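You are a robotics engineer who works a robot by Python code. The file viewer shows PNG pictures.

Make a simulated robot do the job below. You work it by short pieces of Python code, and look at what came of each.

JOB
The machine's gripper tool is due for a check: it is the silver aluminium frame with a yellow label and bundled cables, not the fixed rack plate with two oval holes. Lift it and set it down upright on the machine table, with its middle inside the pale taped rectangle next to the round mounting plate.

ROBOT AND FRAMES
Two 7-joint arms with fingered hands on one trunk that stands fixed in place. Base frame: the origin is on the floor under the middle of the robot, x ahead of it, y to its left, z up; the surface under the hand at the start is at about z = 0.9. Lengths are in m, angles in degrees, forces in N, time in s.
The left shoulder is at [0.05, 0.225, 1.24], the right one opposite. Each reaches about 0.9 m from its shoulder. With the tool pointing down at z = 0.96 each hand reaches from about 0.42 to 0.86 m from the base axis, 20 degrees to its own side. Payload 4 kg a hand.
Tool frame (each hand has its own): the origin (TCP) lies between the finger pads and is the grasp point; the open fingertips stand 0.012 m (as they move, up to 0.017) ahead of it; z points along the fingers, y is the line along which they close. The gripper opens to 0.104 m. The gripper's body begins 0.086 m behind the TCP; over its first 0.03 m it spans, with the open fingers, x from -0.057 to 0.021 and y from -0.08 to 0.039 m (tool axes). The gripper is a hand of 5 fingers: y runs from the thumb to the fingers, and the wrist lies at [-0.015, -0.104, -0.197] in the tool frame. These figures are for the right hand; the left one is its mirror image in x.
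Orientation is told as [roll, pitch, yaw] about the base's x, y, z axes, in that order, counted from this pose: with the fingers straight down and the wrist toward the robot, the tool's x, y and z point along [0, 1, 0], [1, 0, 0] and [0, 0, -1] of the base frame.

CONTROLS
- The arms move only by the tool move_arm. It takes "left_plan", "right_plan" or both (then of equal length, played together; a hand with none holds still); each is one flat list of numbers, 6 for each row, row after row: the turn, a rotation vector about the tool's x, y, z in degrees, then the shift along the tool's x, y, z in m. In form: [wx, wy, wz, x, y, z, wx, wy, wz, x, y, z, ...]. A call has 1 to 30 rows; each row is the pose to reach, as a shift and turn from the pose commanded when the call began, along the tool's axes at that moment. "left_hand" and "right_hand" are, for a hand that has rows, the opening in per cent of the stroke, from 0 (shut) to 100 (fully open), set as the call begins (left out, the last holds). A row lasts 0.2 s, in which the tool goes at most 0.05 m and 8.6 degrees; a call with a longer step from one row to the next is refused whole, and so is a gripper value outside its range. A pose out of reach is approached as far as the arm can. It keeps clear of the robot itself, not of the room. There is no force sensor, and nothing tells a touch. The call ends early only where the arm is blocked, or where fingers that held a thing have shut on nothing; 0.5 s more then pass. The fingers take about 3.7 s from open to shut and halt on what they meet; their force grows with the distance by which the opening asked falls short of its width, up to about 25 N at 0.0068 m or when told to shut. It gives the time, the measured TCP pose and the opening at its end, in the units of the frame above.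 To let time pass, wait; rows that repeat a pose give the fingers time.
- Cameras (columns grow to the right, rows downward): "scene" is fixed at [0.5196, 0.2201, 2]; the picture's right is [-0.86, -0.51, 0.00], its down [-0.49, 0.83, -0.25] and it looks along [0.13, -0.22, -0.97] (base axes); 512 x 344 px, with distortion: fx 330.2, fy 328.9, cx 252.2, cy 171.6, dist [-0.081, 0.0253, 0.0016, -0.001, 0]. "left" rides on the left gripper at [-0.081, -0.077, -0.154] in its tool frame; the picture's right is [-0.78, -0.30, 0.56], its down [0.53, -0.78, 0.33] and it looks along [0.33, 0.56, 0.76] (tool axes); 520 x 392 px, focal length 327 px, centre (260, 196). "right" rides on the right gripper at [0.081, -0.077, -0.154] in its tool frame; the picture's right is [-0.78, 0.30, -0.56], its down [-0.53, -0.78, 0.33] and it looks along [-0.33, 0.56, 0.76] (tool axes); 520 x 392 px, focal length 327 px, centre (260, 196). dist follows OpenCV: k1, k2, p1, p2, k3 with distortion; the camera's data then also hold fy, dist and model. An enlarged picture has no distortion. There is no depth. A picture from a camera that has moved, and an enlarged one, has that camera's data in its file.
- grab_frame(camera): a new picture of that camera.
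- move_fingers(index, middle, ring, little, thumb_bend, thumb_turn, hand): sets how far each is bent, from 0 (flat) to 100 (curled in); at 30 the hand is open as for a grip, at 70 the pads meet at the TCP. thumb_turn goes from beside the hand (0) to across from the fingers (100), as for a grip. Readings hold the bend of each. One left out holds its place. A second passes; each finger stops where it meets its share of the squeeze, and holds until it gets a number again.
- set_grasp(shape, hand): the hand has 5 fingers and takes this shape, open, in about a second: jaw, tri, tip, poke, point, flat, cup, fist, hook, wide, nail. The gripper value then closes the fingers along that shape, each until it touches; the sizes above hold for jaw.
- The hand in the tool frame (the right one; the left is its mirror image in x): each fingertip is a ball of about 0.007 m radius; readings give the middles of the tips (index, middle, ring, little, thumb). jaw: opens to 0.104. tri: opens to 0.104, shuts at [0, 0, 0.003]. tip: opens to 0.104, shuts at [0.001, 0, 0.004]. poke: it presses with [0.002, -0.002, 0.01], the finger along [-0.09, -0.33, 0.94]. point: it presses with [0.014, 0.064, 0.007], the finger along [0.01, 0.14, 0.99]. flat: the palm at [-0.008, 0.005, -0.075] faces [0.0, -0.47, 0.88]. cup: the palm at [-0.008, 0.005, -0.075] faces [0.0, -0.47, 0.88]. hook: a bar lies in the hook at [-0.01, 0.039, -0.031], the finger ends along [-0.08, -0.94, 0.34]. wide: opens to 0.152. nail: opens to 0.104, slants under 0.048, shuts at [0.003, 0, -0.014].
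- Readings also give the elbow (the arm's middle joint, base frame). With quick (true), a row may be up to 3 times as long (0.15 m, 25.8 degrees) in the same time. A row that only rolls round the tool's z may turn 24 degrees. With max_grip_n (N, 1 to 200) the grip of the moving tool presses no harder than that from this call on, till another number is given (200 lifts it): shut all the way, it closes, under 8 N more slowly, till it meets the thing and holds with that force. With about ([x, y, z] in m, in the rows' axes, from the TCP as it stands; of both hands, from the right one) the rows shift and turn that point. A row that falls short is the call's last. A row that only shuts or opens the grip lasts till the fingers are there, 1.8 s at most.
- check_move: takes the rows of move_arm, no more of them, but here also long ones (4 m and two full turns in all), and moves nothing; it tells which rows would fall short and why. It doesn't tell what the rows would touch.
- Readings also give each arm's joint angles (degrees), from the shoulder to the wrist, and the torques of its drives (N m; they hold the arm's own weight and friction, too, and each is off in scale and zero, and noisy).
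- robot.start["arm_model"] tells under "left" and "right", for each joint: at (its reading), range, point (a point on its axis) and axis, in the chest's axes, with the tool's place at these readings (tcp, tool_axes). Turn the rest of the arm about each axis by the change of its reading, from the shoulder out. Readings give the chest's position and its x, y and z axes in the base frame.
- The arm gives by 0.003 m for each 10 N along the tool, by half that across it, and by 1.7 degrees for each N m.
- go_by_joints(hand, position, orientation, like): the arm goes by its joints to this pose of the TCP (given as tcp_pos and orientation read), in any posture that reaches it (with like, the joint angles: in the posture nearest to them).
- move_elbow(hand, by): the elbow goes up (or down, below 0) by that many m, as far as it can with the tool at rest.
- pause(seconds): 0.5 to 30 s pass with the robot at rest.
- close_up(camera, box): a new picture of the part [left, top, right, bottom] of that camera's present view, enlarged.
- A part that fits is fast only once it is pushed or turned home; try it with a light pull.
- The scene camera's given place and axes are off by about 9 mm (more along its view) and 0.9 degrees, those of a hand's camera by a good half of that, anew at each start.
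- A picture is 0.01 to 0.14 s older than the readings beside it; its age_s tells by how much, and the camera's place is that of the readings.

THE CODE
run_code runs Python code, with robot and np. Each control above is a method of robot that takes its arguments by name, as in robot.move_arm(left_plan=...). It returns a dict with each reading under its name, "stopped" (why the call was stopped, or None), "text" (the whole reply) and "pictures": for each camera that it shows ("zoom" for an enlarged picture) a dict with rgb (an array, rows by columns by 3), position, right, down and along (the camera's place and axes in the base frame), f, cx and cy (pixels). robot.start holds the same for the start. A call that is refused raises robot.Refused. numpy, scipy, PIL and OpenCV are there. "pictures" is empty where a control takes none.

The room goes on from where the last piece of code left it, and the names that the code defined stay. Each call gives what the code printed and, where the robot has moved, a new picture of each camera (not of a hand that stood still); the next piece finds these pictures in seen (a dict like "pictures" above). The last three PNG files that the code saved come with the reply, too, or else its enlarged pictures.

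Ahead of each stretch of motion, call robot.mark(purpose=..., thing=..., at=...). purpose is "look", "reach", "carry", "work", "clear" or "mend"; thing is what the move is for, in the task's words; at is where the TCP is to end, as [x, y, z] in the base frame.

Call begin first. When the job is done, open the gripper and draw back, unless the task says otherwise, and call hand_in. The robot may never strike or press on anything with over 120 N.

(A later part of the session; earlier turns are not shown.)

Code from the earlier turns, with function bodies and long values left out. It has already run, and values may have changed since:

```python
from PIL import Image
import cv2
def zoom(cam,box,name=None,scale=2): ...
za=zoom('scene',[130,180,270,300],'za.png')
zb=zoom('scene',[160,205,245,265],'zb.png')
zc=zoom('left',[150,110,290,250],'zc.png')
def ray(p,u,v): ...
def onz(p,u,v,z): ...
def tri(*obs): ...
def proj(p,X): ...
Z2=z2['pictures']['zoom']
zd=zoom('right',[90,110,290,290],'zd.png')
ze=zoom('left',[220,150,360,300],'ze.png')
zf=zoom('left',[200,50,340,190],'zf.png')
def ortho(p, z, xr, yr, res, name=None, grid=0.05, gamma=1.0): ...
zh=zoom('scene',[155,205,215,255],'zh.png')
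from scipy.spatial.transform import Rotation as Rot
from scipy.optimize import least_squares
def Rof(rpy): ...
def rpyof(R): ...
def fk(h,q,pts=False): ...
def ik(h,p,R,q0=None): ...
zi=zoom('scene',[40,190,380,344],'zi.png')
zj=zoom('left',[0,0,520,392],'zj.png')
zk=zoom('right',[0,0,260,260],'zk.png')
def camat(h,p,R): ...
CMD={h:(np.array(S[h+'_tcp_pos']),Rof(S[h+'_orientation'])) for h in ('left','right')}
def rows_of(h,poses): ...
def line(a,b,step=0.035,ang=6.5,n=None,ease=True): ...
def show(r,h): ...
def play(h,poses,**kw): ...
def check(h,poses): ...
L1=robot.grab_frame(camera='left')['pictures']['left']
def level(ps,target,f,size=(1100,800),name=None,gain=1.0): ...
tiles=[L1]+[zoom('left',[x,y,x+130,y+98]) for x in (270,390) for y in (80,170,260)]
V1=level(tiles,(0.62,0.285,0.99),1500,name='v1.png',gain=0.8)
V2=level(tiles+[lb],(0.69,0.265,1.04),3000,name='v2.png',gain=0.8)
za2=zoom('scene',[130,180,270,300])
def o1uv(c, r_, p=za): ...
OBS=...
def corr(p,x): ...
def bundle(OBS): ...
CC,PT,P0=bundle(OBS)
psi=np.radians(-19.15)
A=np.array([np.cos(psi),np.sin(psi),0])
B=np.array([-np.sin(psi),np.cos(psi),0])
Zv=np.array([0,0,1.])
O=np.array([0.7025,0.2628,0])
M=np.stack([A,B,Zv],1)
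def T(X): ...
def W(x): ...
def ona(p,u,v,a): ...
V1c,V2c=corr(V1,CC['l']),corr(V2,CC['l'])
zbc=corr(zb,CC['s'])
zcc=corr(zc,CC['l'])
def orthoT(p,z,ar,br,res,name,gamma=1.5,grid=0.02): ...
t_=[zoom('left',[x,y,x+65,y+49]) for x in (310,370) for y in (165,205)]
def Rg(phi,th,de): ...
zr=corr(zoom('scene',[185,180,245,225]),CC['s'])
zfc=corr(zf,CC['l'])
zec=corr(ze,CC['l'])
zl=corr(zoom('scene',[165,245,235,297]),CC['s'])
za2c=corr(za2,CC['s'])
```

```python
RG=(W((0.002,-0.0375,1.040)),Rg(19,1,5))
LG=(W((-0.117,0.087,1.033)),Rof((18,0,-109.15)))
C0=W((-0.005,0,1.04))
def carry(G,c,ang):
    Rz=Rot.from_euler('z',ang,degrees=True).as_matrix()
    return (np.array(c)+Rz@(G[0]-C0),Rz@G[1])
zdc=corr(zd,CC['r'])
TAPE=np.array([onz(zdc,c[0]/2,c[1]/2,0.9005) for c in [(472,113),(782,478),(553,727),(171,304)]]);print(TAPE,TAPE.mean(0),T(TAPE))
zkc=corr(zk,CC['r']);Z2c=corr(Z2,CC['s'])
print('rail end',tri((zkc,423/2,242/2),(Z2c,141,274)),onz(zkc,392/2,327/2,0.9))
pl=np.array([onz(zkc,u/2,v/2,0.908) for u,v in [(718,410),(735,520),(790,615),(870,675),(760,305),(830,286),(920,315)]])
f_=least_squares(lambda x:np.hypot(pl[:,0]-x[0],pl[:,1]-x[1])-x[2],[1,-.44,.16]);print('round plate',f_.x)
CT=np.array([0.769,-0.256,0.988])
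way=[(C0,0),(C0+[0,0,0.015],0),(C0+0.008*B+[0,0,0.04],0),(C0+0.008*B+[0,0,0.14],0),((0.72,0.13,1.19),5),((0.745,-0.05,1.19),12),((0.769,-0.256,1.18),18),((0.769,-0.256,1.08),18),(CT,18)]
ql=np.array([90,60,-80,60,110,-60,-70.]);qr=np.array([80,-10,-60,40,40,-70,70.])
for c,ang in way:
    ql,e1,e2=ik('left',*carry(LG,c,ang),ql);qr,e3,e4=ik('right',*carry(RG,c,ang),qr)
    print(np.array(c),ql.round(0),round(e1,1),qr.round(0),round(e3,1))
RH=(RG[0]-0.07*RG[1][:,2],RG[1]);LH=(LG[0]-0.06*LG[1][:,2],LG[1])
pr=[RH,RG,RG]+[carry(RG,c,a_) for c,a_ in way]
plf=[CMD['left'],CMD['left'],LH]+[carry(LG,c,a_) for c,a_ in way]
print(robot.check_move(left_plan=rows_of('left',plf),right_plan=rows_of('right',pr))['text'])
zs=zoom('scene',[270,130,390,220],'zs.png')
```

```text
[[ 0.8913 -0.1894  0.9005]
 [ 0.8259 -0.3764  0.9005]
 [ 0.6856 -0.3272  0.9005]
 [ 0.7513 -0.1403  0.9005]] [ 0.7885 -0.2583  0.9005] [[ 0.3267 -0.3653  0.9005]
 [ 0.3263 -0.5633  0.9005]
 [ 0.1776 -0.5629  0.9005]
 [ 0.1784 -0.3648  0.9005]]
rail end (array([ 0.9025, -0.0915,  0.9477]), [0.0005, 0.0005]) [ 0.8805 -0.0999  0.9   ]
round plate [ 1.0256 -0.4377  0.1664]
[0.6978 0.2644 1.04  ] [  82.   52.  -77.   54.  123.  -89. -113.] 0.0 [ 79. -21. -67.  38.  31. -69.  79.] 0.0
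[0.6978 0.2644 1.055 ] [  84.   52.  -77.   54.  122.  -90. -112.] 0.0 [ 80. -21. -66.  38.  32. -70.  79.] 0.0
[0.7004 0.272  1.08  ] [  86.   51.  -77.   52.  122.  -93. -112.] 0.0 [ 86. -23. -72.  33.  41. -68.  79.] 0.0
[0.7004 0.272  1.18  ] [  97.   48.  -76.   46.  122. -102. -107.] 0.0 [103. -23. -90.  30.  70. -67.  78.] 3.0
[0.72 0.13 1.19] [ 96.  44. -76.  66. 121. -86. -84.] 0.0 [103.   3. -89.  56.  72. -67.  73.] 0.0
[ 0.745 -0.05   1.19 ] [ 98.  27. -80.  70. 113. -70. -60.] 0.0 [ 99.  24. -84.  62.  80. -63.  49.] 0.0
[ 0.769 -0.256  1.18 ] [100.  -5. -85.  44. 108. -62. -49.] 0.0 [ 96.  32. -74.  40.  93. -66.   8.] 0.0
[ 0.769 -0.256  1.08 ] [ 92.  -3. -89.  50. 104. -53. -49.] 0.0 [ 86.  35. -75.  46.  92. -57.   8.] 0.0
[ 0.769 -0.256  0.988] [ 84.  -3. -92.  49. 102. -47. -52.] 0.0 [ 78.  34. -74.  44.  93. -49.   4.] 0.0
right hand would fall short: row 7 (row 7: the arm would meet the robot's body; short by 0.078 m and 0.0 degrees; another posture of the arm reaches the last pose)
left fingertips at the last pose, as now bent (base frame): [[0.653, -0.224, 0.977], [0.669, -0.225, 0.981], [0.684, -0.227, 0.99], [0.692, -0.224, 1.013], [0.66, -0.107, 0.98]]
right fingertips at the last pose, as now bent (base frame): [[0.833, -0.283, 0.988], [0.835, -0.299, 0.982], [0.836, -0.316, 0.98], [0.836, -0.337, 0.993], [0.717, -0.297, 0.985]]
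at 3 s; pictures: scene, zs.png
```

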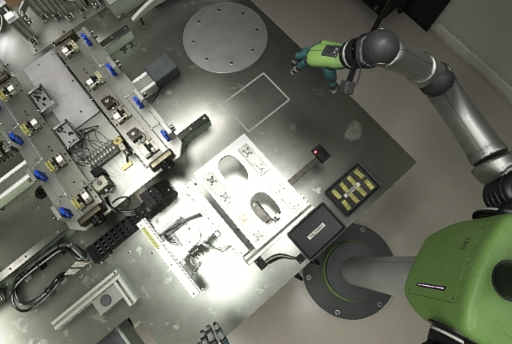

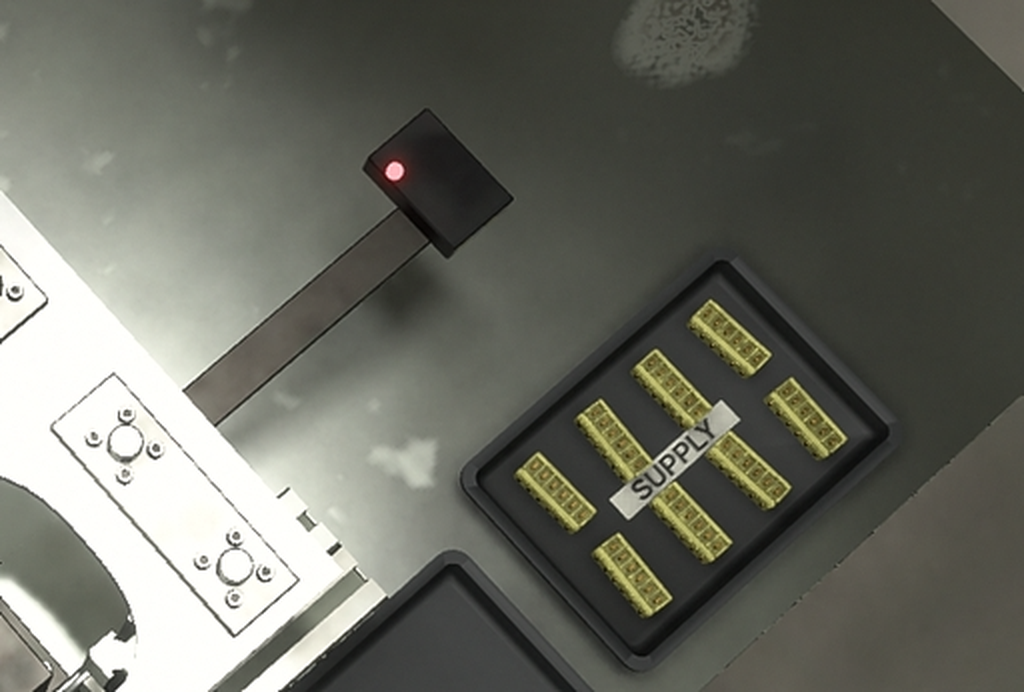

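```python
def test(phi,th,de,b=-0.0375,da=0.0,db=0.006):
    G=(W((0.002,b,1.040)),Rg(phi,th,de));H=(G[0]-0.06*G[1][:,2],G[1])
    ps=line(CMD['right'],H,n=8,ease=False)+[G]
    zs_=[0.015,0.04,0.06,0.08,0.10,0.12,0.14]
    ps+=[(G[0]+[0,0,z]+(z>0.02)*(db*B+da*A*z/0.14),G[1]) for z in zs_]
    t=robot.check_move(right_plan=rows_of('right',ps))['text'].split('\n')[0]
    print(phi,th,de,b,da,db,'|',t[:230])
for args in [(19,1,5),(21,2,7),(23,2,7),(25,3,7),(22,4,8),(27,3,7),(19,1,5,-0.0375,-0.02),(21,2,7,-0.0375,-0.02),(21,2,7,-0.0375,-0.02,0.003),(23,3,7,-0.0375,-0.02)]: test(*args)
```

```text
19 1 5 -0.0375 0.0 0.006 | right hand would fall short: row 14, 15, 16 (row 14: the arm would meet the robot's body; short by 0.01 m and 0.0 degrees; no clear posture reaches the last pose from here; it does with the tool turned by [8.0, -12.0, -3.0] degree
21 2 7 -0.0375 0.0 0.006 | every row is in reach
23 2 7 -0.0375 0.0 0.006 | every row is in reach
25 3 7 -0.0375 0.0 0.006 | every row is in reach
22 4 8 -0.0375 0.0 0.006 | every row is in reach
27 3 7 -0.0375 0.0 0.006 | every row is in reach
19 1 5 -0.0375 -0.02 0.006 | right hand would fall short: row 16 (row 16: the arm would meet the robot's body; short by 0.004 m and 0.0 degrees; no clear posture reaches the last pose from here; it does with the tool turned by [15.0, -4.0, 0.0] degrees about 
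21 2 7 -0.0375 -0.02 0.006 | every row is in reach
21 2 7 -0.0375 -0.02 0.003 | every row is in reach
23 3 7 -0.0375 -0.02 0.006 | every row is in reach
at 3 s; pictures: scene
```

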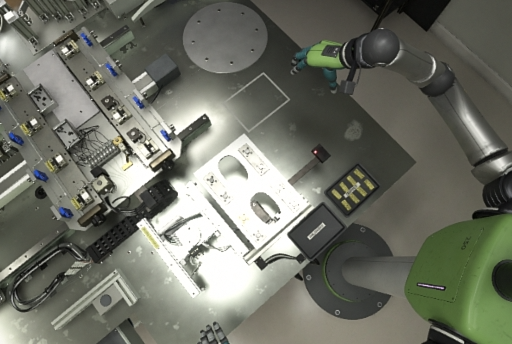

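```python
RG=(W((0.003,-0.0375,1.039)),Rg(21,2,7));RH=(RG[0]-0.055*RG[1][:,2],RG[1])
robot.mark(purpose='reach',thing='gripper tool (its cross plate)',at=[float(x) for x in RG[0]])
r=robot.set_grasp(shape='tri',hand='right');show(r,'right')
for f_ in r['right_fingertips']: print(T(RG[0]+RG[1]@np.array(f_)))
```

```text
t 3.7 stopped None
  tcp_pos [0.6088, -0.2465, 1.2295]
  orientation [0.1, -0.1, 0.0]
  grip_width 0.1021
  bend [31.0, 30.0, 94.0, 93.0, 30.0, 97.0]
  fingertips [[0.0091, 0.0575, 0.0034], [-0.0092, 0.0588, 0.0036], [-0.0255, -0.0066, -0.0525], [-0.0372, -0.0093, -0.0563], [-0.0003, -0.0583, 0.0008]]
  joint angles [80.8, 39.4, -42.8, 93.9, 56.0, -103.6, 35.7]
  joint torques [16.88, 0.42, 6.92, 1.56, -0.45, 0.46, 0.18]
  elbow [0.3283, -0.4354, 1.2095]
[ 0.0588 -0.0209  1.0411]
[ 0.0624 -0.0376  1.0344]
[ 0.0003 -0.0808  1.0786]
[-0.0009 -0.0933  1.0779]
[-0.0548 -0.0446  1.0361]
at 4 s; pictures: scene
```

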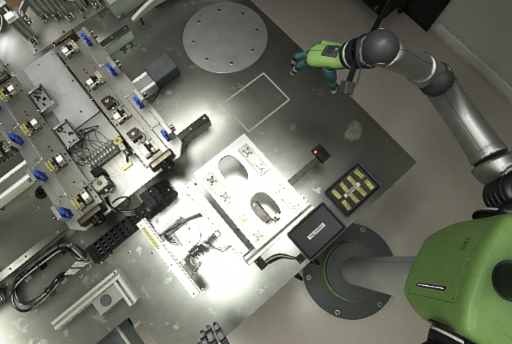

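```python
for args in [(22,2,4,-0.039),(23,2,4,-0.039),(22,2,4,-0.039,-0.02),(22,1,4,-0.039,-0.025),(21,1,4,-0.039,-0.025),(20,1,4,-0.039,-0.025),(23,1,4,-0.039,-0.02)]: test(*args)
RG=(W((0.003,-0.039,1.0385)),Rg(22.5,1.5,4));RH=(RG[0]-0.055*RG[1][:,2],RG[1])
for f_ in r['right_fingertips']: print(T(RG[0]+RG[1]@np.array(f_)))
zt=zoom('right',[180,110,480,392],'zt.png')
```

```text
22 2 4 -0.039 0.0 0.006 | every row is in reach
23 2 4 -0.039 0.0 0.006 | every row is in reach
22 2 4 -0.039 -0.02 0.006 | every row is in reach
22 1 4 -0.039 -0.025 0.006 | every row is in reach
21 1 4 -0.039 -0.025 0.006 | every row is in reach
20 1 4 -0.039 -0.025 0.006 | every row is in reach
23 1 4 -0.039 -0.02 0.006 | every row is in reach
[ 0.0597 -0.0253  1.0403]
[ 0.0623 -0.042   1.0332]
[-0.0015 -0.0831  1.0771]
[-0.0034 -0.0955  1.076 ]
[-0.0551 -0.043   1.0361]
at 4 s; pictures: scene, zt.png
```

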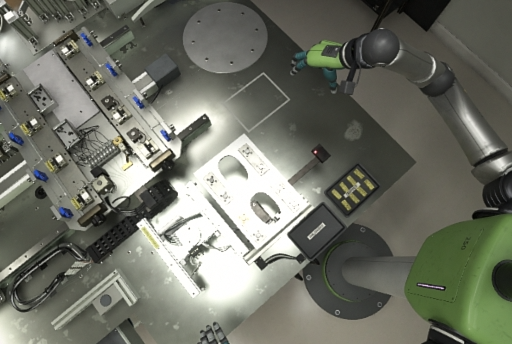

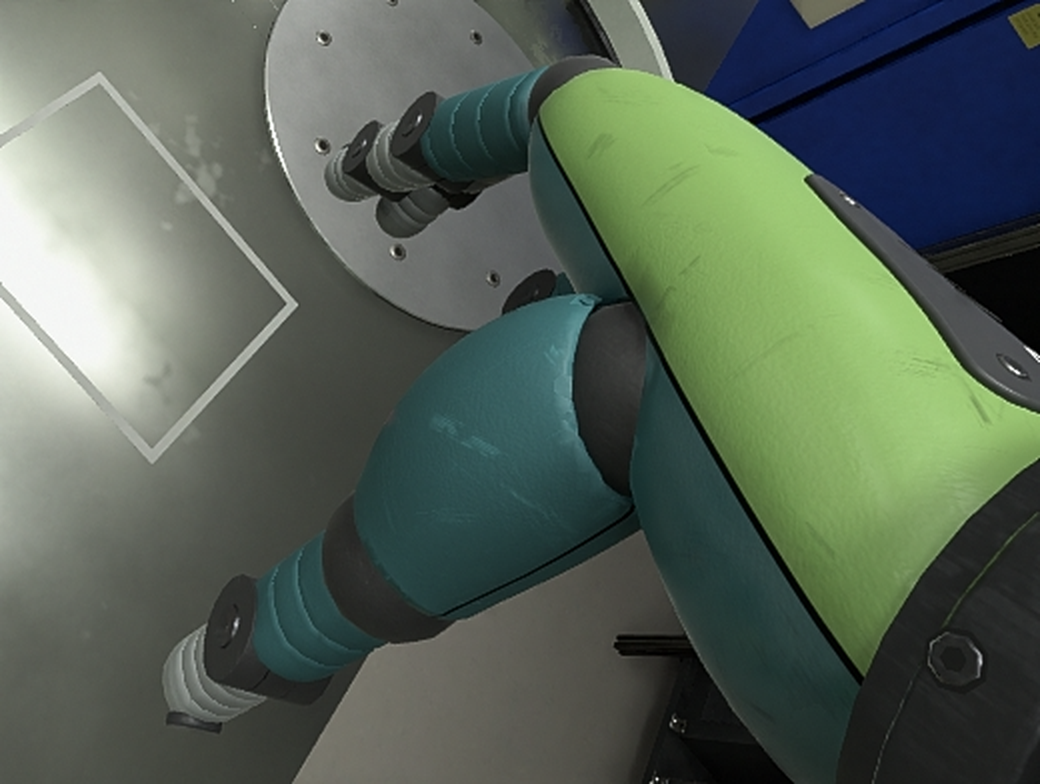

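```python
RG=(W((0.003,-0.039,1.0385)),Rg(22,1,4));RH=(RG[0]-0.055*RG[1][:,2],RG[1])
def bez(ctrl,Ra,Rb,n,rot_end=1.0):
    from math import comb
    ctrl=np.array(ctrl,float);k=len(ctrl)-1
    tt=np.linspace(0,1,400);P=sum(comb(k,i)*((1-tt)**(k-i)*tt**i)[:,None]*ctrl[i] for i in range(k+1))
    s=np.r_[0,np.cumsum(np.linalg.norm(np.diff(P,axis=0),axis=1))];s/=s[-1]
    ts=np.arange(1,n+1)/n;ts=0.35*ts+0.65*(3*ts**2-2*ts**3)
    rv=Rot.from_matrix(Ra.T@Rb).as_rotvec()
    return [(np.array([np.interp(t,s,P[:,j]) for j in range(3)]),Ra@Rot.from_rotvec(rv*min(1,t/rot_end)).as_matrix()) for t in ts]
PR=bez([CMD['right'][0],(0.64,0.02,1.22),RH[0]-0.10*RH[1][:,2],RH[0]],CMD['right'][1],RH[1],16,0.92)
c=check('right',PR)
if c['text'].startswith('every'):
    r=play('right',PR,right_hand=94)
    print(RH[0],rpyof(RH[1]))
    R2=robot.grab_frame(camera='right')['pictures']['right']
```

```text
every row is in reach
right fingertips at the last pose, as now bent (base frame): [[0.745, 0.199, 1.091], [0.742, 0.183, 1.083], [0.668, 0.166, 1.129], [0.663, 0.154, 1.128], [0.63, 0.221, 1.086]]
t 7.4 stopped None
  tcp_pos [0.6871, 0.2051, 1.0886]
  orientation [21.6, -0.9, -15.0]
  grip_width 0.0976
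  bend [32.0, 32.0, 95.0, 96.0, 32.0, 97.0]
  fingertips [[0.0095, 0.0551, 0.0038], [-0.0095, 0.0556, 0.0038], [-0.0243, -0.0074, -0.0562], [-0.0356, -0.0081, -0.0621], [0.0005, -0.057, 0.0025]]
  joint angles [91.3, -12.0, -87.1, 49.9, 54.0, -66.9, 90.6]
  joint torques [19.8, -0.41, 6.11, 0.93, -0.78, 0.26, 0.21]
  elbow [0.386, -0.1322, 1.2492]
[0.6863 0.2053 1.0895] [ 22.    -1.   -15.15]
at 7 s; pictures: scene, right
```

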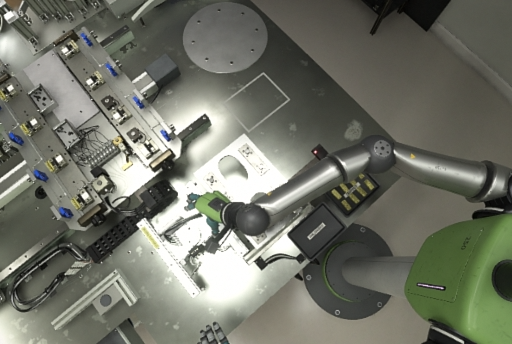

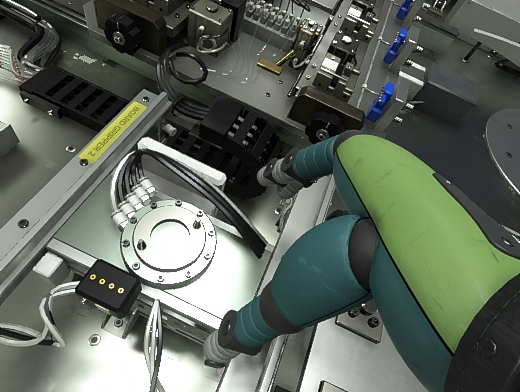

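```python
rH=r
ra=zoom('right',[0,90,320,390],'ra.png')
rb=zoom('right',[150,120,320,270],'rb.png')
L2=robot.grab_frame(camera='left')['pictures']['left']
print(L2['position'],L1['position'],L2['along'],L1['along'])
t2_=[zoom('left',[x,y,x+110,y+83]) for x in (290,390) for y in (80,150)]
V4=level([L2]+t2_,W((0,-0.02,1.06)),2600,size=(1100,700),name='v4.png',gain=0.7);V4['B']=np.stack([L2['right'],L2['down'],L2['along']],1)
pH=np.array(r['right_tcp_pos']);RHm=Rof(r['right_orientation'])
tips=np.array([pH+RHm@np.array(f_) for f_ in r['right_fingertips']])
print(T(tips));print(proj(corr(V4,CC['l']),tips));print(proj(corr(ra,CC['r']),tips)*2)
for n in ('s_f1','s_f2','s_f3','pin1','pin2','c1','c4','cube2','hole'): print(n,proj(corr(ra,CC['r']),PT[n])*2)
```

```text
[0.2947 0.4272 1.1865] [0.2947 0.4274 1.1862] [ 0.979  -0.1414 -0.1472] [ 0.9789 -0.142  -0.1471]
[[ 0.0586 -0.0454  1.0894]
 [ 0.0605 -0.0629  1.0824]
 [-0.0005 -0.1033  1.1318]
 [-0.0003 -0.116   1.1331]
 [-0.0525 -0.0623  1.0856]]
[[ 637.5447  119.2334]
 [ 722.9444  150.3091]
 [1012.7111  -61.0659]
 [1083.9907  -69.5151]
 [ 831.1857  274.9472]]
[[ 708.2484  230.5933]
 [ 762.7771  268.4403]
 [ 949.5522  468.8605]
 [1017.8079  496.2568]
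 [ 584.2586  693.5206]]
s_f1 [[371.0018  11.9343]]
s_f2 [[202.9669 178.2557]]
s_f3 [[ 38.0798 342.6125]]
pin1 [[508.4732 339.1736]]
pin2 [[353.9225 395.8098]]
c1 [[223.6634 488.1017]]
c4 [[298.6389 525.0777]]
cube2 [[105.0643 455.2325]]
hole [[233.8172 656.2011]]
at 7 s; pictures: ra.png, rb.png, v4.png
```

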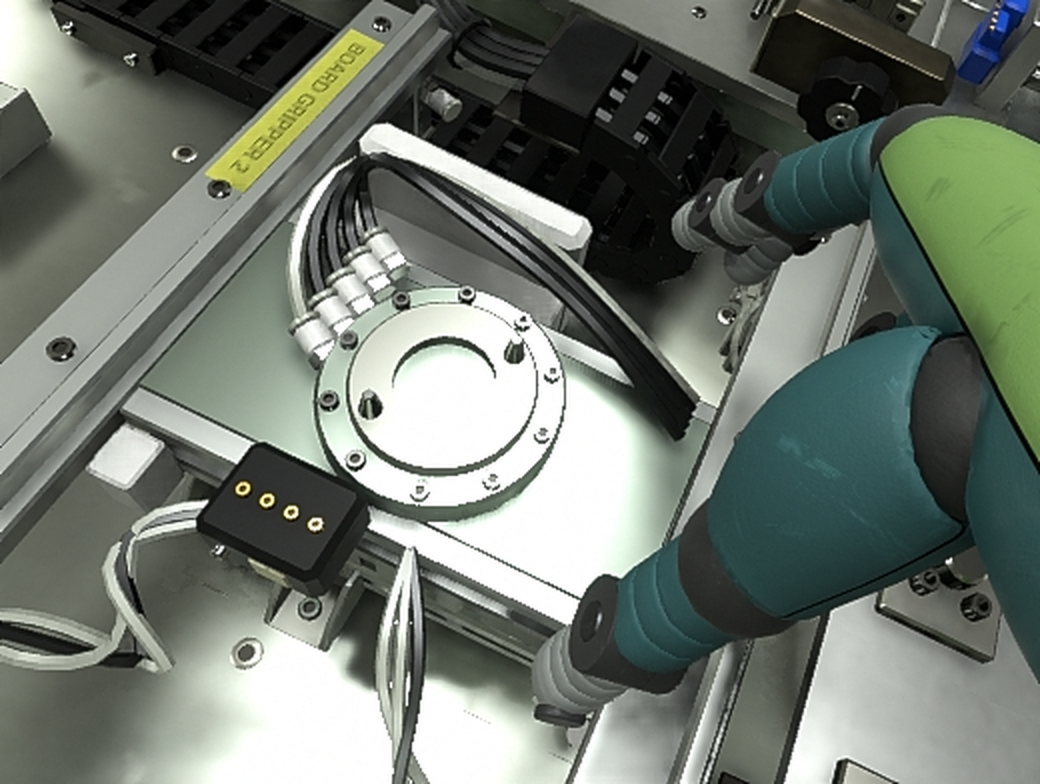

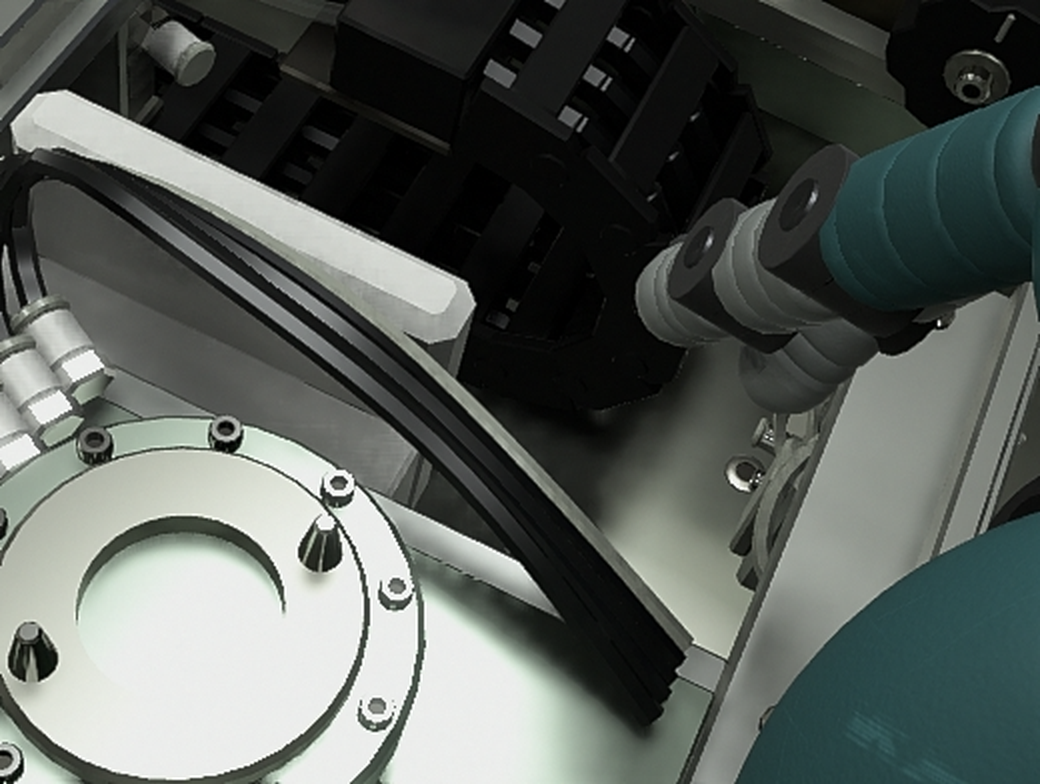

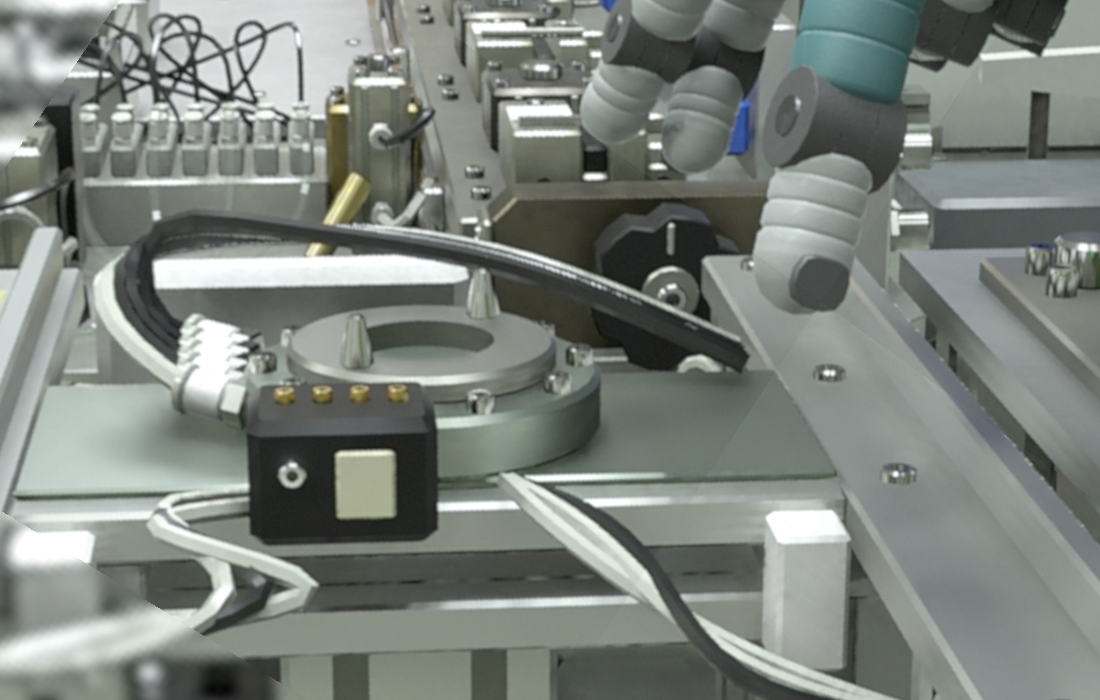

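```python
OBS2={k:list(v) for k,v in OBS.items()}
for n,uv in {'s_f1':(381,22),'s_f2':(219,187),'s_f3':(60,347),'c1':(242,488),'c4':(316,524),'cube2':(126,455),'hole':(247,652)}.items(): OBS2[n].append(('r',ra,(uv[0]/2,uv[1]/2)))
OBS2['pin1'].append(('r',rb,(324/2,523/2)));OBS2['pin2'].append(('r',rb,(29/2,630/2)))
KN=[('l',V4,(614,108),tips[0]),('l',V4,(695,140),tips[1]),('l',V4,(802,268),tips[4]),('r',rb,(680/2,296/2),tips[0]),('r',rb,(782/2,371/2),tips[1]),('r',ra,(571/2,680/2),tips[4])]
def bundle2(OBS,KN):
    names=list(OBS);X0=np.array([tri(*[(p,*uv) for _,p,uv in OBS[n]])[0] for n in names])
    idx={'s':0,'l':1,'r':2}
    sig=np.array([[.005,.005,.008,.009,.009,.009],[.003,.003,.005,.006,.006,.006],[.003,.003,.005,.006,.006,.006]])
    def f(x):
        C=x[:18].reshape(3,6);X=x[18:].reshape(-1,3);res=list((C/sig).ravel())
        for n,P in zip(names,X):
            for c,p,uv in OBS[n]:
                res+=list((proj(corr(p,C[idx[c]]),P)[0]-uv)/p['f']/(0.0008 if c=='s' else 0.002))
        for c,p,uv,P in KN: res+=list((proj(corr(p,C[idx[c]]),P)[0]-uv)/p['f']/(0.001/np.linalg.norm(P-p['position'])))
        return np.array(res)
    r=least_squares(f,np.r_[np.zeros(18),X0.ravel()])
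    C=r.x[:18].reshape(3,6);print(C,'rms',np.sqrt((r.fun**2).mean()),'max',abs(r.fun).max(),r.fun[-2*len(KN):])
    return {k:C[i] for k,i in idx.items()},dict(zip(names,r.x[18:].reshape(-1,3)))
CC2,PT2=bundle2(OBS2,KN)
for n in PT2: print(n,PT2[n],T(PT2[n])-T(PT[n]))
rac,rbc,V4c=corr(ra,CC2['r']),corr(rb,CC2['r']),corr(V4,CC2['l'])
for i,(a_,b_) in zip((0,1,4),[((V4c,614,108),(rbc,340,148)),((V4c,695,140),(rbc,391,185.5)),((V4c,802,268),(rac,285.5,340))]):
    print('tip',T(tri(a_,b_)[0])-T(tips[i]))
```

```text
[[-0.0008 -0.0021  0.0033 -0.0008  0.0014  0.0029]
 [ 0.0034 -0.0019 -0.0074 -0.0013  0.0045 -0.0038]
 [ 0.0034  0.0019 -0.0084 -0.0055  0.0023 -0.0008]] rms 0.4080646289564727 max 1.6873534796763248 [-0.3414  0.6041  0.5815  0.504  -0.0125 -0.2096  0.28   -0.1093  1.0557
 -0.1885 -0.2036 -0.8183]
s_n1 [0.7852 0.144  1.0427] [ 0.0002 -0.0051 -0.0016]
s_n2 [0.7045 0.172  1.0428] [ 0.0003 -0.005  -0.0016]
s_n3 [0.648  0.1918 1.0426] [ 0.0005 -0.005  -0.0016]
s_n4 [0.5531 0.2249 1.0425] [ 0.0007 -0.0049 -0.0016]
s_f1 [0.842  0.3063 1.0423] [ 0.0005 -0.0055 -0.0025]
s_f2 [0.7614 0.3343 1.0424] [ 0.0006 -0.0054 -0.0026]
s_f3 [0.7045 0.3544 1.0423] [ 0.0005 -0.0051 -0.0022]
s_f4 [0.6095 0.3876 1.0425] [ 0.0009 -0.0048 -0.0021]
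gold [0.596  0.1389 1.0539] [ 0.0004 -0.0048 -0.0012]
hole [0.6557 0.3189 0.9003] [ 0.0006 -0.0056 -0.0022]
pin1 [0.7121 0.2418 1.0682] [ 0.0009 -0.0047 -0.0018]
pin2 [0.6919 0.274  1.0687] [ 0.0013 -0.0048 -0.0017]
cube1 [0.6394 0.2147 1.0391] [ 0.0005 -0.005  -0.0017]
cube2 [0.68   0.331  1.0388] [ 0.0007 -0.005  -0.002 ]
c1 [0.6678 0.2958 1.0644] [ 0.0005 -0.0049 -0.0019]
c4 [0.6617 0.2786 1.0644] [ 0.0006 -0.0051 -0.0019]
t1 [ 0.8227 -0.38    0.905 ] [-0.0027 -0.0036  0.0044]
t2 [ 0.6813 -0.3288  0.9074] [-0.0015 -0.004   0.0025]
t3 [ 0.7485 -0.1431  0.903 ] [-0.0019 -0.004   0.0035]
rackc [ 0.7307 -0.0886  1.0389] [-0.002  -0.0035  0.005 ]
tip [-0.001  -0.      0.0008]
tip [-0.0015  0.0009  0.0008]
tip [-0.0005 -0.0002 -0.0001]
at 7 s; pictures: none, as the robot has not moved
```

```python
O=np.array([0.7025,0.2628,0])+0.001*A-0.0049*B
CC=CC2;PT=PT2
zbc=corr(zb,CC['s']);V1c=corr(V1,CC['l']);zcc=corr(zc,CC['l'])
print('front-left corner',T(tri((zbc,247/2,650/2),(rac,119/2,410/2),(corr(V2,CC['l']),42,433))[0]))
print('back right corner',T(tri((zbc,503/2,58/2),(rbc,727/2,660/2),(zcc,760/2,133/2))[0]))
print('guard base corner',T(tri((zbc,340/2,190/2),(rbc,411/2,508/2))[0]),T(onz(rbc,411/2,508/2,1.04)),T(onz(rbc,474/2,300/2,1.055)))
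for n,uv,a in [('top front',(700,502),-0.036),('plate bot',(700,546),-0.036),('stand top',(720,598),-0.0385),('stand bot',(620,647),-0.0385),('cube left',(765,600),-0.045)]:
    print(n,ona(V4c,*uv,a))
for n,uv,a in [('bar top',(140,315),-0.139),('bar bot',(140,348),-0.139),('barLL',(74,330),-0.139),('barLR',(212,330),-0.139),('bodyL',(91,352),-0.137),('bodyR',(189,352),-0.137),('leg',(133,614),-0.134),('leg',(205,611),-0.134),('leg',(810,585),-0.134),('leg',(875,582),-0.134)]:
    print(n,ona(V1c,*uv,a))
# outer cable of the bundle: intersect rays of the right camera with the curve in the scene picture
curve=np.array([(260,176),(300,158),(350,138),(400,120),(450,101),(490,87)])/2
for uv in [(420,342),(480,402),(540,470),(600,540),(660,606)]:
    best=None
    for z in np.arange(1.04,1.08,0.0005):
        X=onz(rbc,uv[0]/2,uv[1]/2,z);u,v=proj(zbc,X)[0];e=abs(v-np.interp(u,curve[:,0],curve[:,1]))
        if best is None or e<best[0]: best=(e,T(X))
    print('bundle outer',best)
```

```text
front-left corner [-0.0363  0.0699  1.0409]
back right corner [ 0.0377 -0.0693  1.0403]
guard base corner [ 0.0394 -0.0165  1.0364] [ 0.0375 -0.017   1.04  ] [ 0.0664 -0.0115  1.055 ]
top front [-0.036  -0.0448  1.0403]
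plate bot [-0.036  -0.0449  1.0324]
stand top [-0.0385 -0.0482  1.0238]
stand bot [-0.0385 -0.0311  1.0154]
cube left [-0.045  -0.0547  1.0258]
bar top [-0.139   0.0875  1.0404]
bar bot [-0.139   0.0886  1.0322]
barLL [-0.139   0.1024  1.0372]
barLR [-0.139   0.0721  1.0362]
bodyL [-0.137   0.1     1.0306]
bodyR [-0.137   0.0782  1.0298]
leg [-0.134   0.1008  0.9546]
leg [-0.134   0.0829  0.9545]
leg [-0.134  -0.0732  0.9542]
leg [-0.134  -0.0906  0.9543]
bundle outer (np.float64(0.07921750863829402), array([ 0.0478, -0.0097,  1.0665]))
bundle outer (np.float64(0.06544730845105562), array([ 0.045 , -0.0209,  1.0635]))
bundle outer (np.float64(0.1550783870027459), array([ 0.0419, -0.0326,  1.059 ]))
bundle outer (np.float64(0.13608815274375985), array([ 0.0384, -0.0446,  1.0545]))
bundle outer (np.float64(0.1149599124403764), array([ 0.0346, -0.0565,  1.0515]))
at 7 s; pictures: none, as the robot has not moved
```

```python
for n,a_,b_ in [('thumb IP',(V4c,786,113),(rac,592/2,618/2)),('index DIP',(V4c,613,30),(rbc,702/2,245/2))]:
    print(n,RHm.T@(tri(a_,b_)[0]-pH))
RG=(W((0.0015,-0.0392,1.0372)),Rg(22,1,4))
for f_ in rH['right_fingertips']: print(T(RG[0]+RG[1]@np.array(f_)))
PR=bez([CMD['right'][0],RG[0]-0.035*RG[1][:,2],RG[0]-0.02*RG[1][:,2],RG[0]],CMD['right'][1],RG[1],7)
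c=check('right',PR)
if c['text'].startswith('every'):
    robot.mark(purpose='reach',thing='gripper tool (its cross plate)',at=[float(x) for x in RG[0]])
    r=play('right',PR);print(T(r['right_tcp_pos']))
    ra2=zoom('right',[110,110,390,390],'ra.png')
    def sideview(name='v4.png'):
        L=robot.grab_frame(camera='left')['pictures']['left']
        t=[zoom('left',[x,y,x+110,y+83]) for x in (290,390) for y in (110,180)]
        V=level([L]+t,W((0,-0.015,1.045)),2600,size=(1100,700),name=name,gain=0.7);V['B']=np.stack([L['right'],L['down'],L['along']],1);return V
    V5=sideview()
```

```text
thumb IP [ 0.0107 -0.0503 -0.0186]
index DIP [ 0.0164  0.0506 -0.0117]
[ 0.0557 -0.0252  1.0382]
[ 0.0576 -0.0427  1.0311]
[-0.0036 -0.0832  1.0801]
[-0.0034 -0.096   1.0813]
[-0.0554 -0.0418  1.0341]
every row is in reach
right fingertips at the last pose, as now bent (base frame): [[0.747, 0.215, 1.037], [0.743, 0.199, 1.031], [0.672, 0.18, 1.079], [0.668, 0.168, 1.081], [0.636, 0.236, 1.033]]
t 9.3 stopped None
  tcp_pos [0.6903, 0.2195, 1.0368]
  orientation [21.8, -1.0, -14.9]
  grip_width 0.0976
  bend [32.0, 32.0, 95.0, 96.0, 32.0, 97.0]
  fingertips [[0.0095, 0.0551, 0.0038], [-0.0095, 0.0556, 0.0038], [-0.0243, -0.0074, -0.0562], [-0.0356, -0.0081, -0.0621], [0.0005, -0.057, 0.0025]]
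  joint angles [86.3, -15.7, -88.6, 44.0, 50.4, -62.6, 91.0]
  joint torques [19.12, -2.02, 5.56, 0.87, -0.63, 0.38, 0.15]
  elbow [0.3791, -0.1137, 1.2194]
[ 0.0017 -0.04    1.0368]
at 9 s; pictures: scene, right, ra.png, v4.png
```

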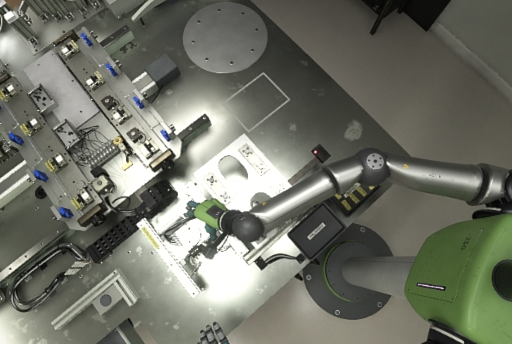

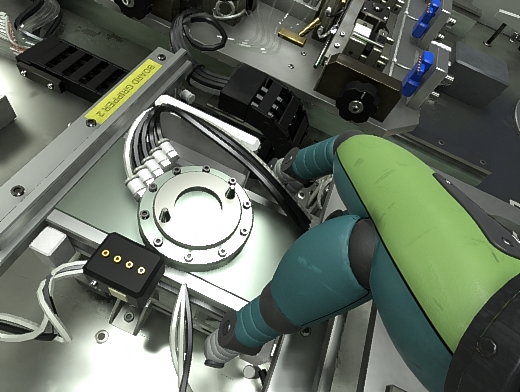

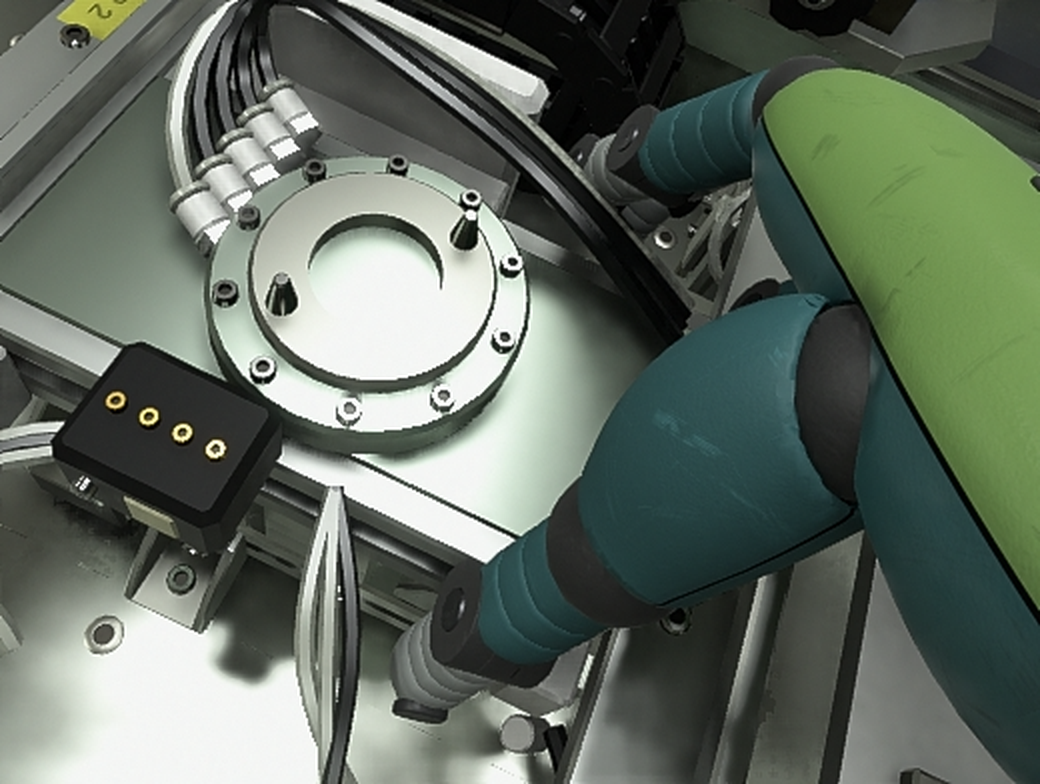

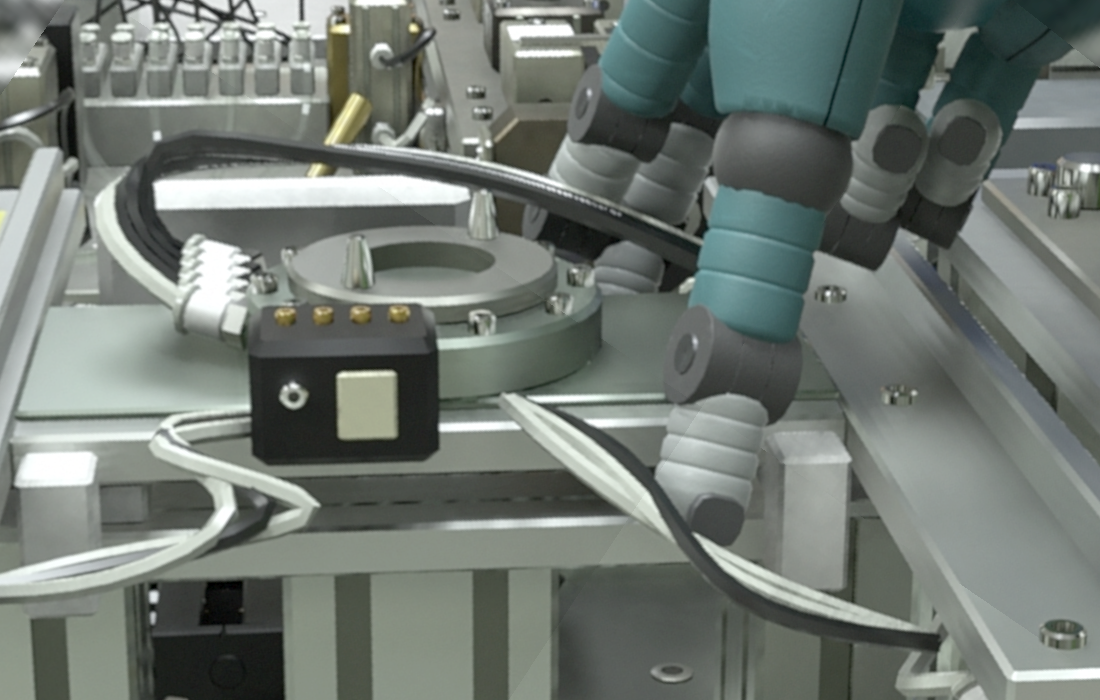

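```python
r=play('right',[CMD['right']],right_hand=0)
def tipsT(r,h): 
    p=np.array(r[h+'_tcp_pos']);R=Rof(r[h+'_orientation']);return T(np.array([p+R@np.array(f_) for f_ in r[h+'_fingertips']]))
print(tipsT(r,'right'))
ra3=zoom('right',[110,110,390,390],'ra.png');V6=sideview()
```

```text
t 11.4 stopped None
  tcp_pos [0.6903, 0.2195, 1.0364]
  orientation [21.9, -0.7, -14.9]
  grip_width 0.0662
  bend [44.0, 46.0, 99.0, 99.0, 45.0, 99.0]
  fingertips [[0.0081, 0.0404, 0.0041], [-0.009, 0.0391, 0.0042], [-0.025, -0.0071, -0.0605], [-0.0358, -0.0064, -0.0661], [0.0007, -0.0436, 0.003]]
  joint angles [86.3, -15.8, -88.5, 43.9, 50.6, -62.6, 90.8]
  joint torques [19.48, -2.04, 5.62, 1.28, -0.64, 0.38, 0.15]
  elbow [0.3791, -0.1137, 1.2194]
[[ 0.0413 -0.028   1.0361]
 [ 0.0413 -0.0439  1.0296]
 [-0.0026 -0.0862  1.0831]
 [-0.001  -0.0982  1.0843]
 [-0.0419 -0.0415  1.0333]]
at 11 s; pictures: scene, right, ra.png, v4.png
```

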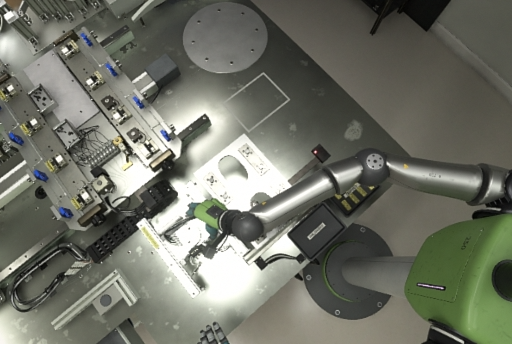

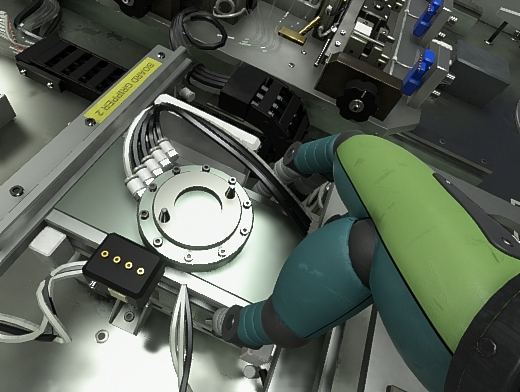

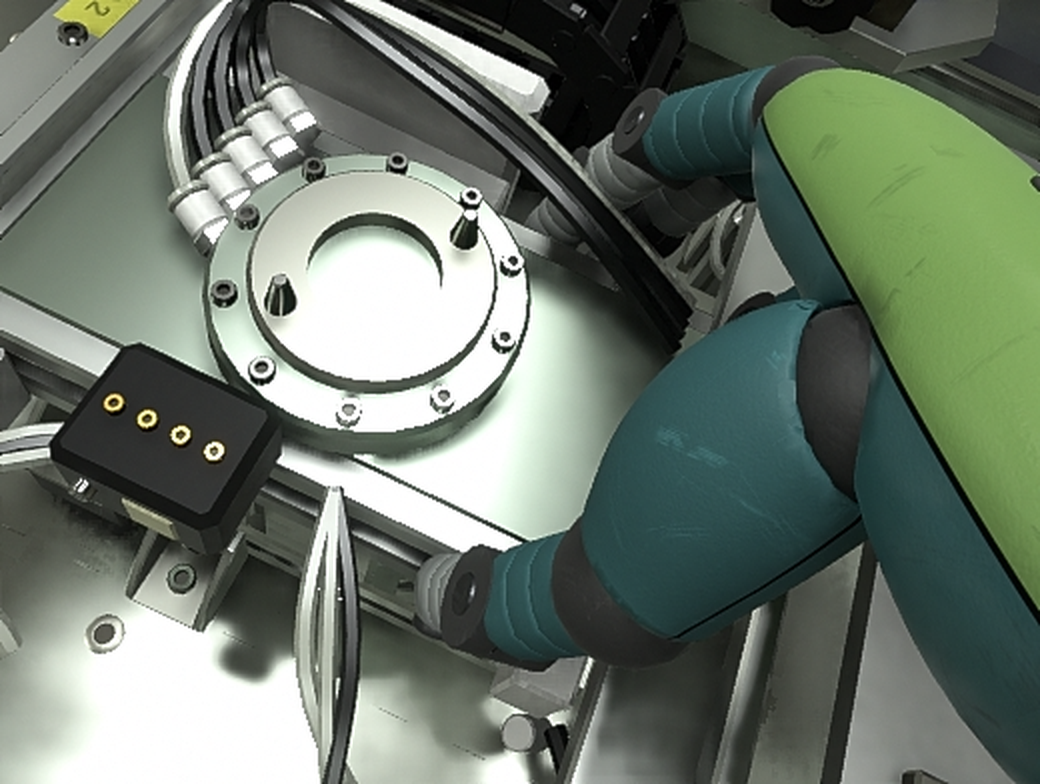

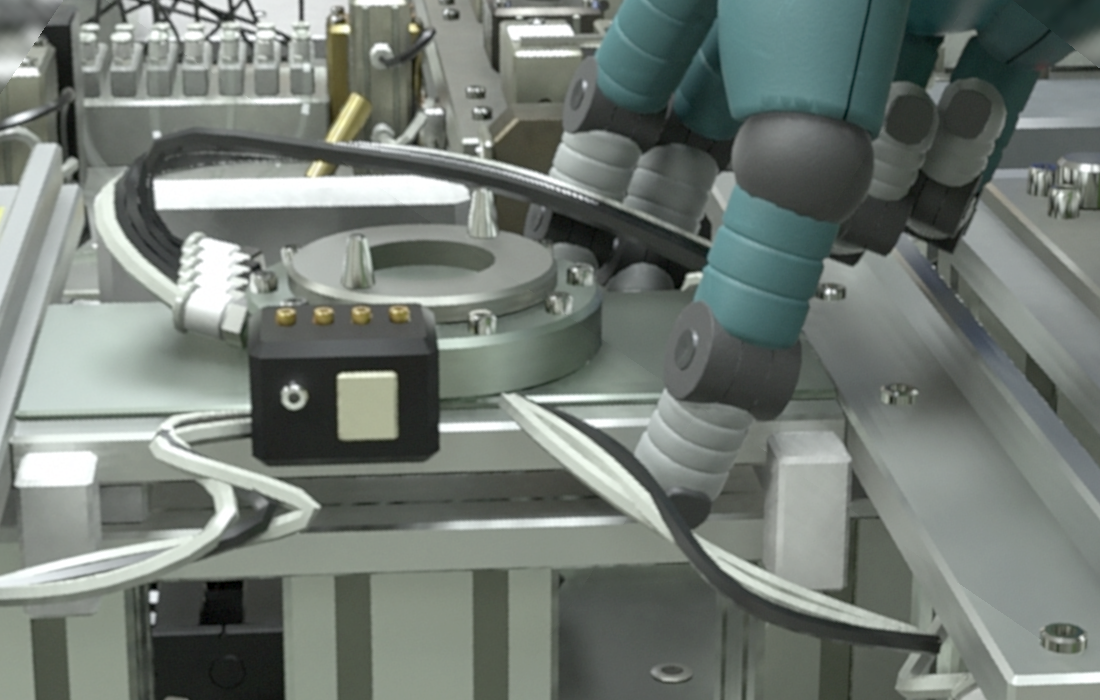

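```python
rG=r
print('blue knob',tri((corr(zi,CC['s']),205/2,680/2),(corr(zj,CC['l']),237/2,632/2)))
print('profile corner',tri((corr(za,CC['s']),60/2,520/2),(rac,51/2,132/2)),tri((corr(za,CC['s']),33/2,511/2),(rac,25/2,88/2)))
LG=(W((-0.116,0.087,1.033)),Rof((18,0,-109.15)));LH=(LG[0]-0.05*LG[1][:,2],LG[1])
PL=bez([CMD['left'][0],(0.53,0.42,1.145),LH[0]-0.05*LH[1][:,2],LH[0]],CMD['left'][1],LH[1],15,1.0)
q=np.array([110.1, 107.8, -112.5, 115.1, 150.9, -20.9, -69.1])
for p,R in PL:
    q,e1,e2=ik('left',p,R,q);P=fk('left',q,True)[2];print(q.round(0),'wrist',P[5],'tip',T(p+R@np.array([0.01,0.06,0.004])),'thumb',T(p+R@np.array([0,-0.06,0.004])))
c=check('left',PL+[LG])
print(max(np.degrees(Rot.from_matrix(a_[1].T@b_[1]).magnitude()) for a_,b_ in zip(PL,PL[1:])))
```

```text
blue knob (array([0.735 , 0.7217, 0.8701]), [0.0408, 0.0408])
profile corner (array([0.8641, 0.4701, 0.9065]), [0.0045, 0.0045]) (array([0.869 , 0.4702, 0.9326]), [0.0009, 0.0009])
[ 111.  106. -113.  113.  151.  -23.  -71.] wrist [0.3079 0.5383 1.2004] tip [-0.2116  0.082   1.1705] thumb [-0.2975  0.0906  1.0866]
[ 112.  104. -113.  110.  152.  -27.  -73.] wrist [0.3218 0.5446 1.2071] tip [-0.2044  0.0797  1.1714] thumb [-0.2908  0.0965  1.0892]
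[ 113.  101. -113.  107.  152.  -32.  -75.] wrist [0.3401 0.5513 1.2154] tip [-0.1953  0.0764  1.1716] thumb [-0.2816  0.1034  1.0921]
[ 113.   97. -114.  103.  153.  -37.  -79.] wrist [0.3622 0.5572 1.2249] tip [-0.185   0.072   1.1708] thumb [-0.2701  0.1108  1.0949]
[ 114.   92. -114.   98.  154.  -42.  -82.] wrist [0.3876 0.5613 1.2349] tip [-0.174   0.0667  1.1684] thumb [-0.2566  0.1182  1.0975]
[ 113.   87. -114.   93.  154.  -48.  -86.] wrist [0.4152 0.563  1.2449] tip [-0.1629  0.0608  1.1643] thumb [-0.2414  0.1251  1.0994]
[ 113.   82. -114.   88.  154.  -54.  -90.] wrist [0.444  0.5616 1.2543] tip [-0.1524  0.0544  1.1582] thumb [-0.225   0.1312  1.1005]
[ 112.   77. -114.   82.  154.  -59.  -94.] wrist [0.4729 0.5573 1.2626] tip [-0.1428  0.0482  1.1502] thumb [-0.2081  0.1363  1.1004]
[ 111.   72. -114.   77.  153.  -65.  -98.] wrist [0.5007 0.5502 1.2691] tip [-0.1346  0.0424  1.1406] thumb [-0.1913  0.1402  1.0992]
[ 110.   67. -114.   72.  152.  -69. -102.] wrist [0.5261 0.541  1.2736] tip [-0.1281  0.0374  1.1296] thumb [-0.1755  0.1431  1.0966]
[ 109.   63. -114.   68.  151.  -73. -106.] wrist [0.5483 0.5306 1.2759] tip [-0.1236  0.0334  1.1178] thumb [-0.1614  0.145   1.0929]
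[ 108.   59. -114.   65.  149.  -77. -110.] wrist [0.5665 0.5201 1.2764] tip [-0.1209  0.0304  1.106 ] thumb [-0.1496  0.1461  1.0885]
[ 108.   57. -115.   62.  148.  -79. -113.] wrist [0.5805 0.5104 1.2756] tip [-0.12    0.0285  1.0951] thumb [-0.1406  0.1467  1.0839]
[ 107.   55. -115.   60.  146.  -81. -115.] wrist [0.5903 0.5025 1.2742] tip [-0.1201  0.0275  1.0861] thumb [-0.1341  0.1469  1.0797]
[ 107.   53. -116.   59.  145.  -82. -117.] wrist [0.5964 0.497  1.2729] tip [-0.1207  0.027   1.0798] thumb [-0.1302  0.147   1.0767]
every row is in reach
left fingertips at the last pose, as now bent (base frame): [[0.597, 0.325, 1.029], [0.612, 0.319, 1.033], [0.626, 0.313, 1.042], [0.635, 0.313, 1.065], [0.64, 0.434, 1.032]]
7.578254847317535
at 11 s; pictures: scene
```

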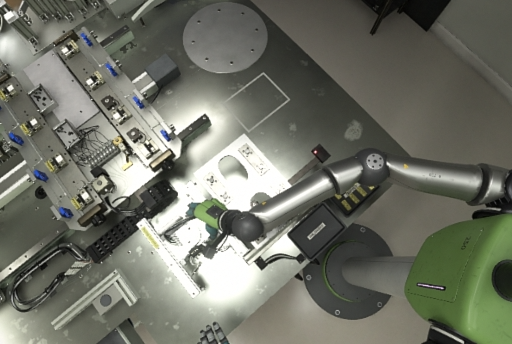

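```python
Lx=zoom('left',[0,0,400,392]);im=np.array(Image.fromarray(Lx['rgb']).resize((1040,784),Image.LANCZOS));im=(255*(im/255.)**0.7).astype(np.uint8)
for X in [(0.6,0.5,1.27),(0.6,0.5,1.22),(0.6,0.5,1.37),(0.6,0.56,1.27),(0.55,0.58,1.27),(0.52,0.5,1.15),(0.64,0.434,1.03)]:
    u,v=proj(Lx,X)[0]*2;cv2.circle(im,(int(u),int(v)),6,(255,0,0),2)
Image.fromarray(im).save('lx.png')
zq=zoom('scene',[60,270,260,344],'zq.png')
```

```text
at 11 s; pictures: lx.png, zq.png
```

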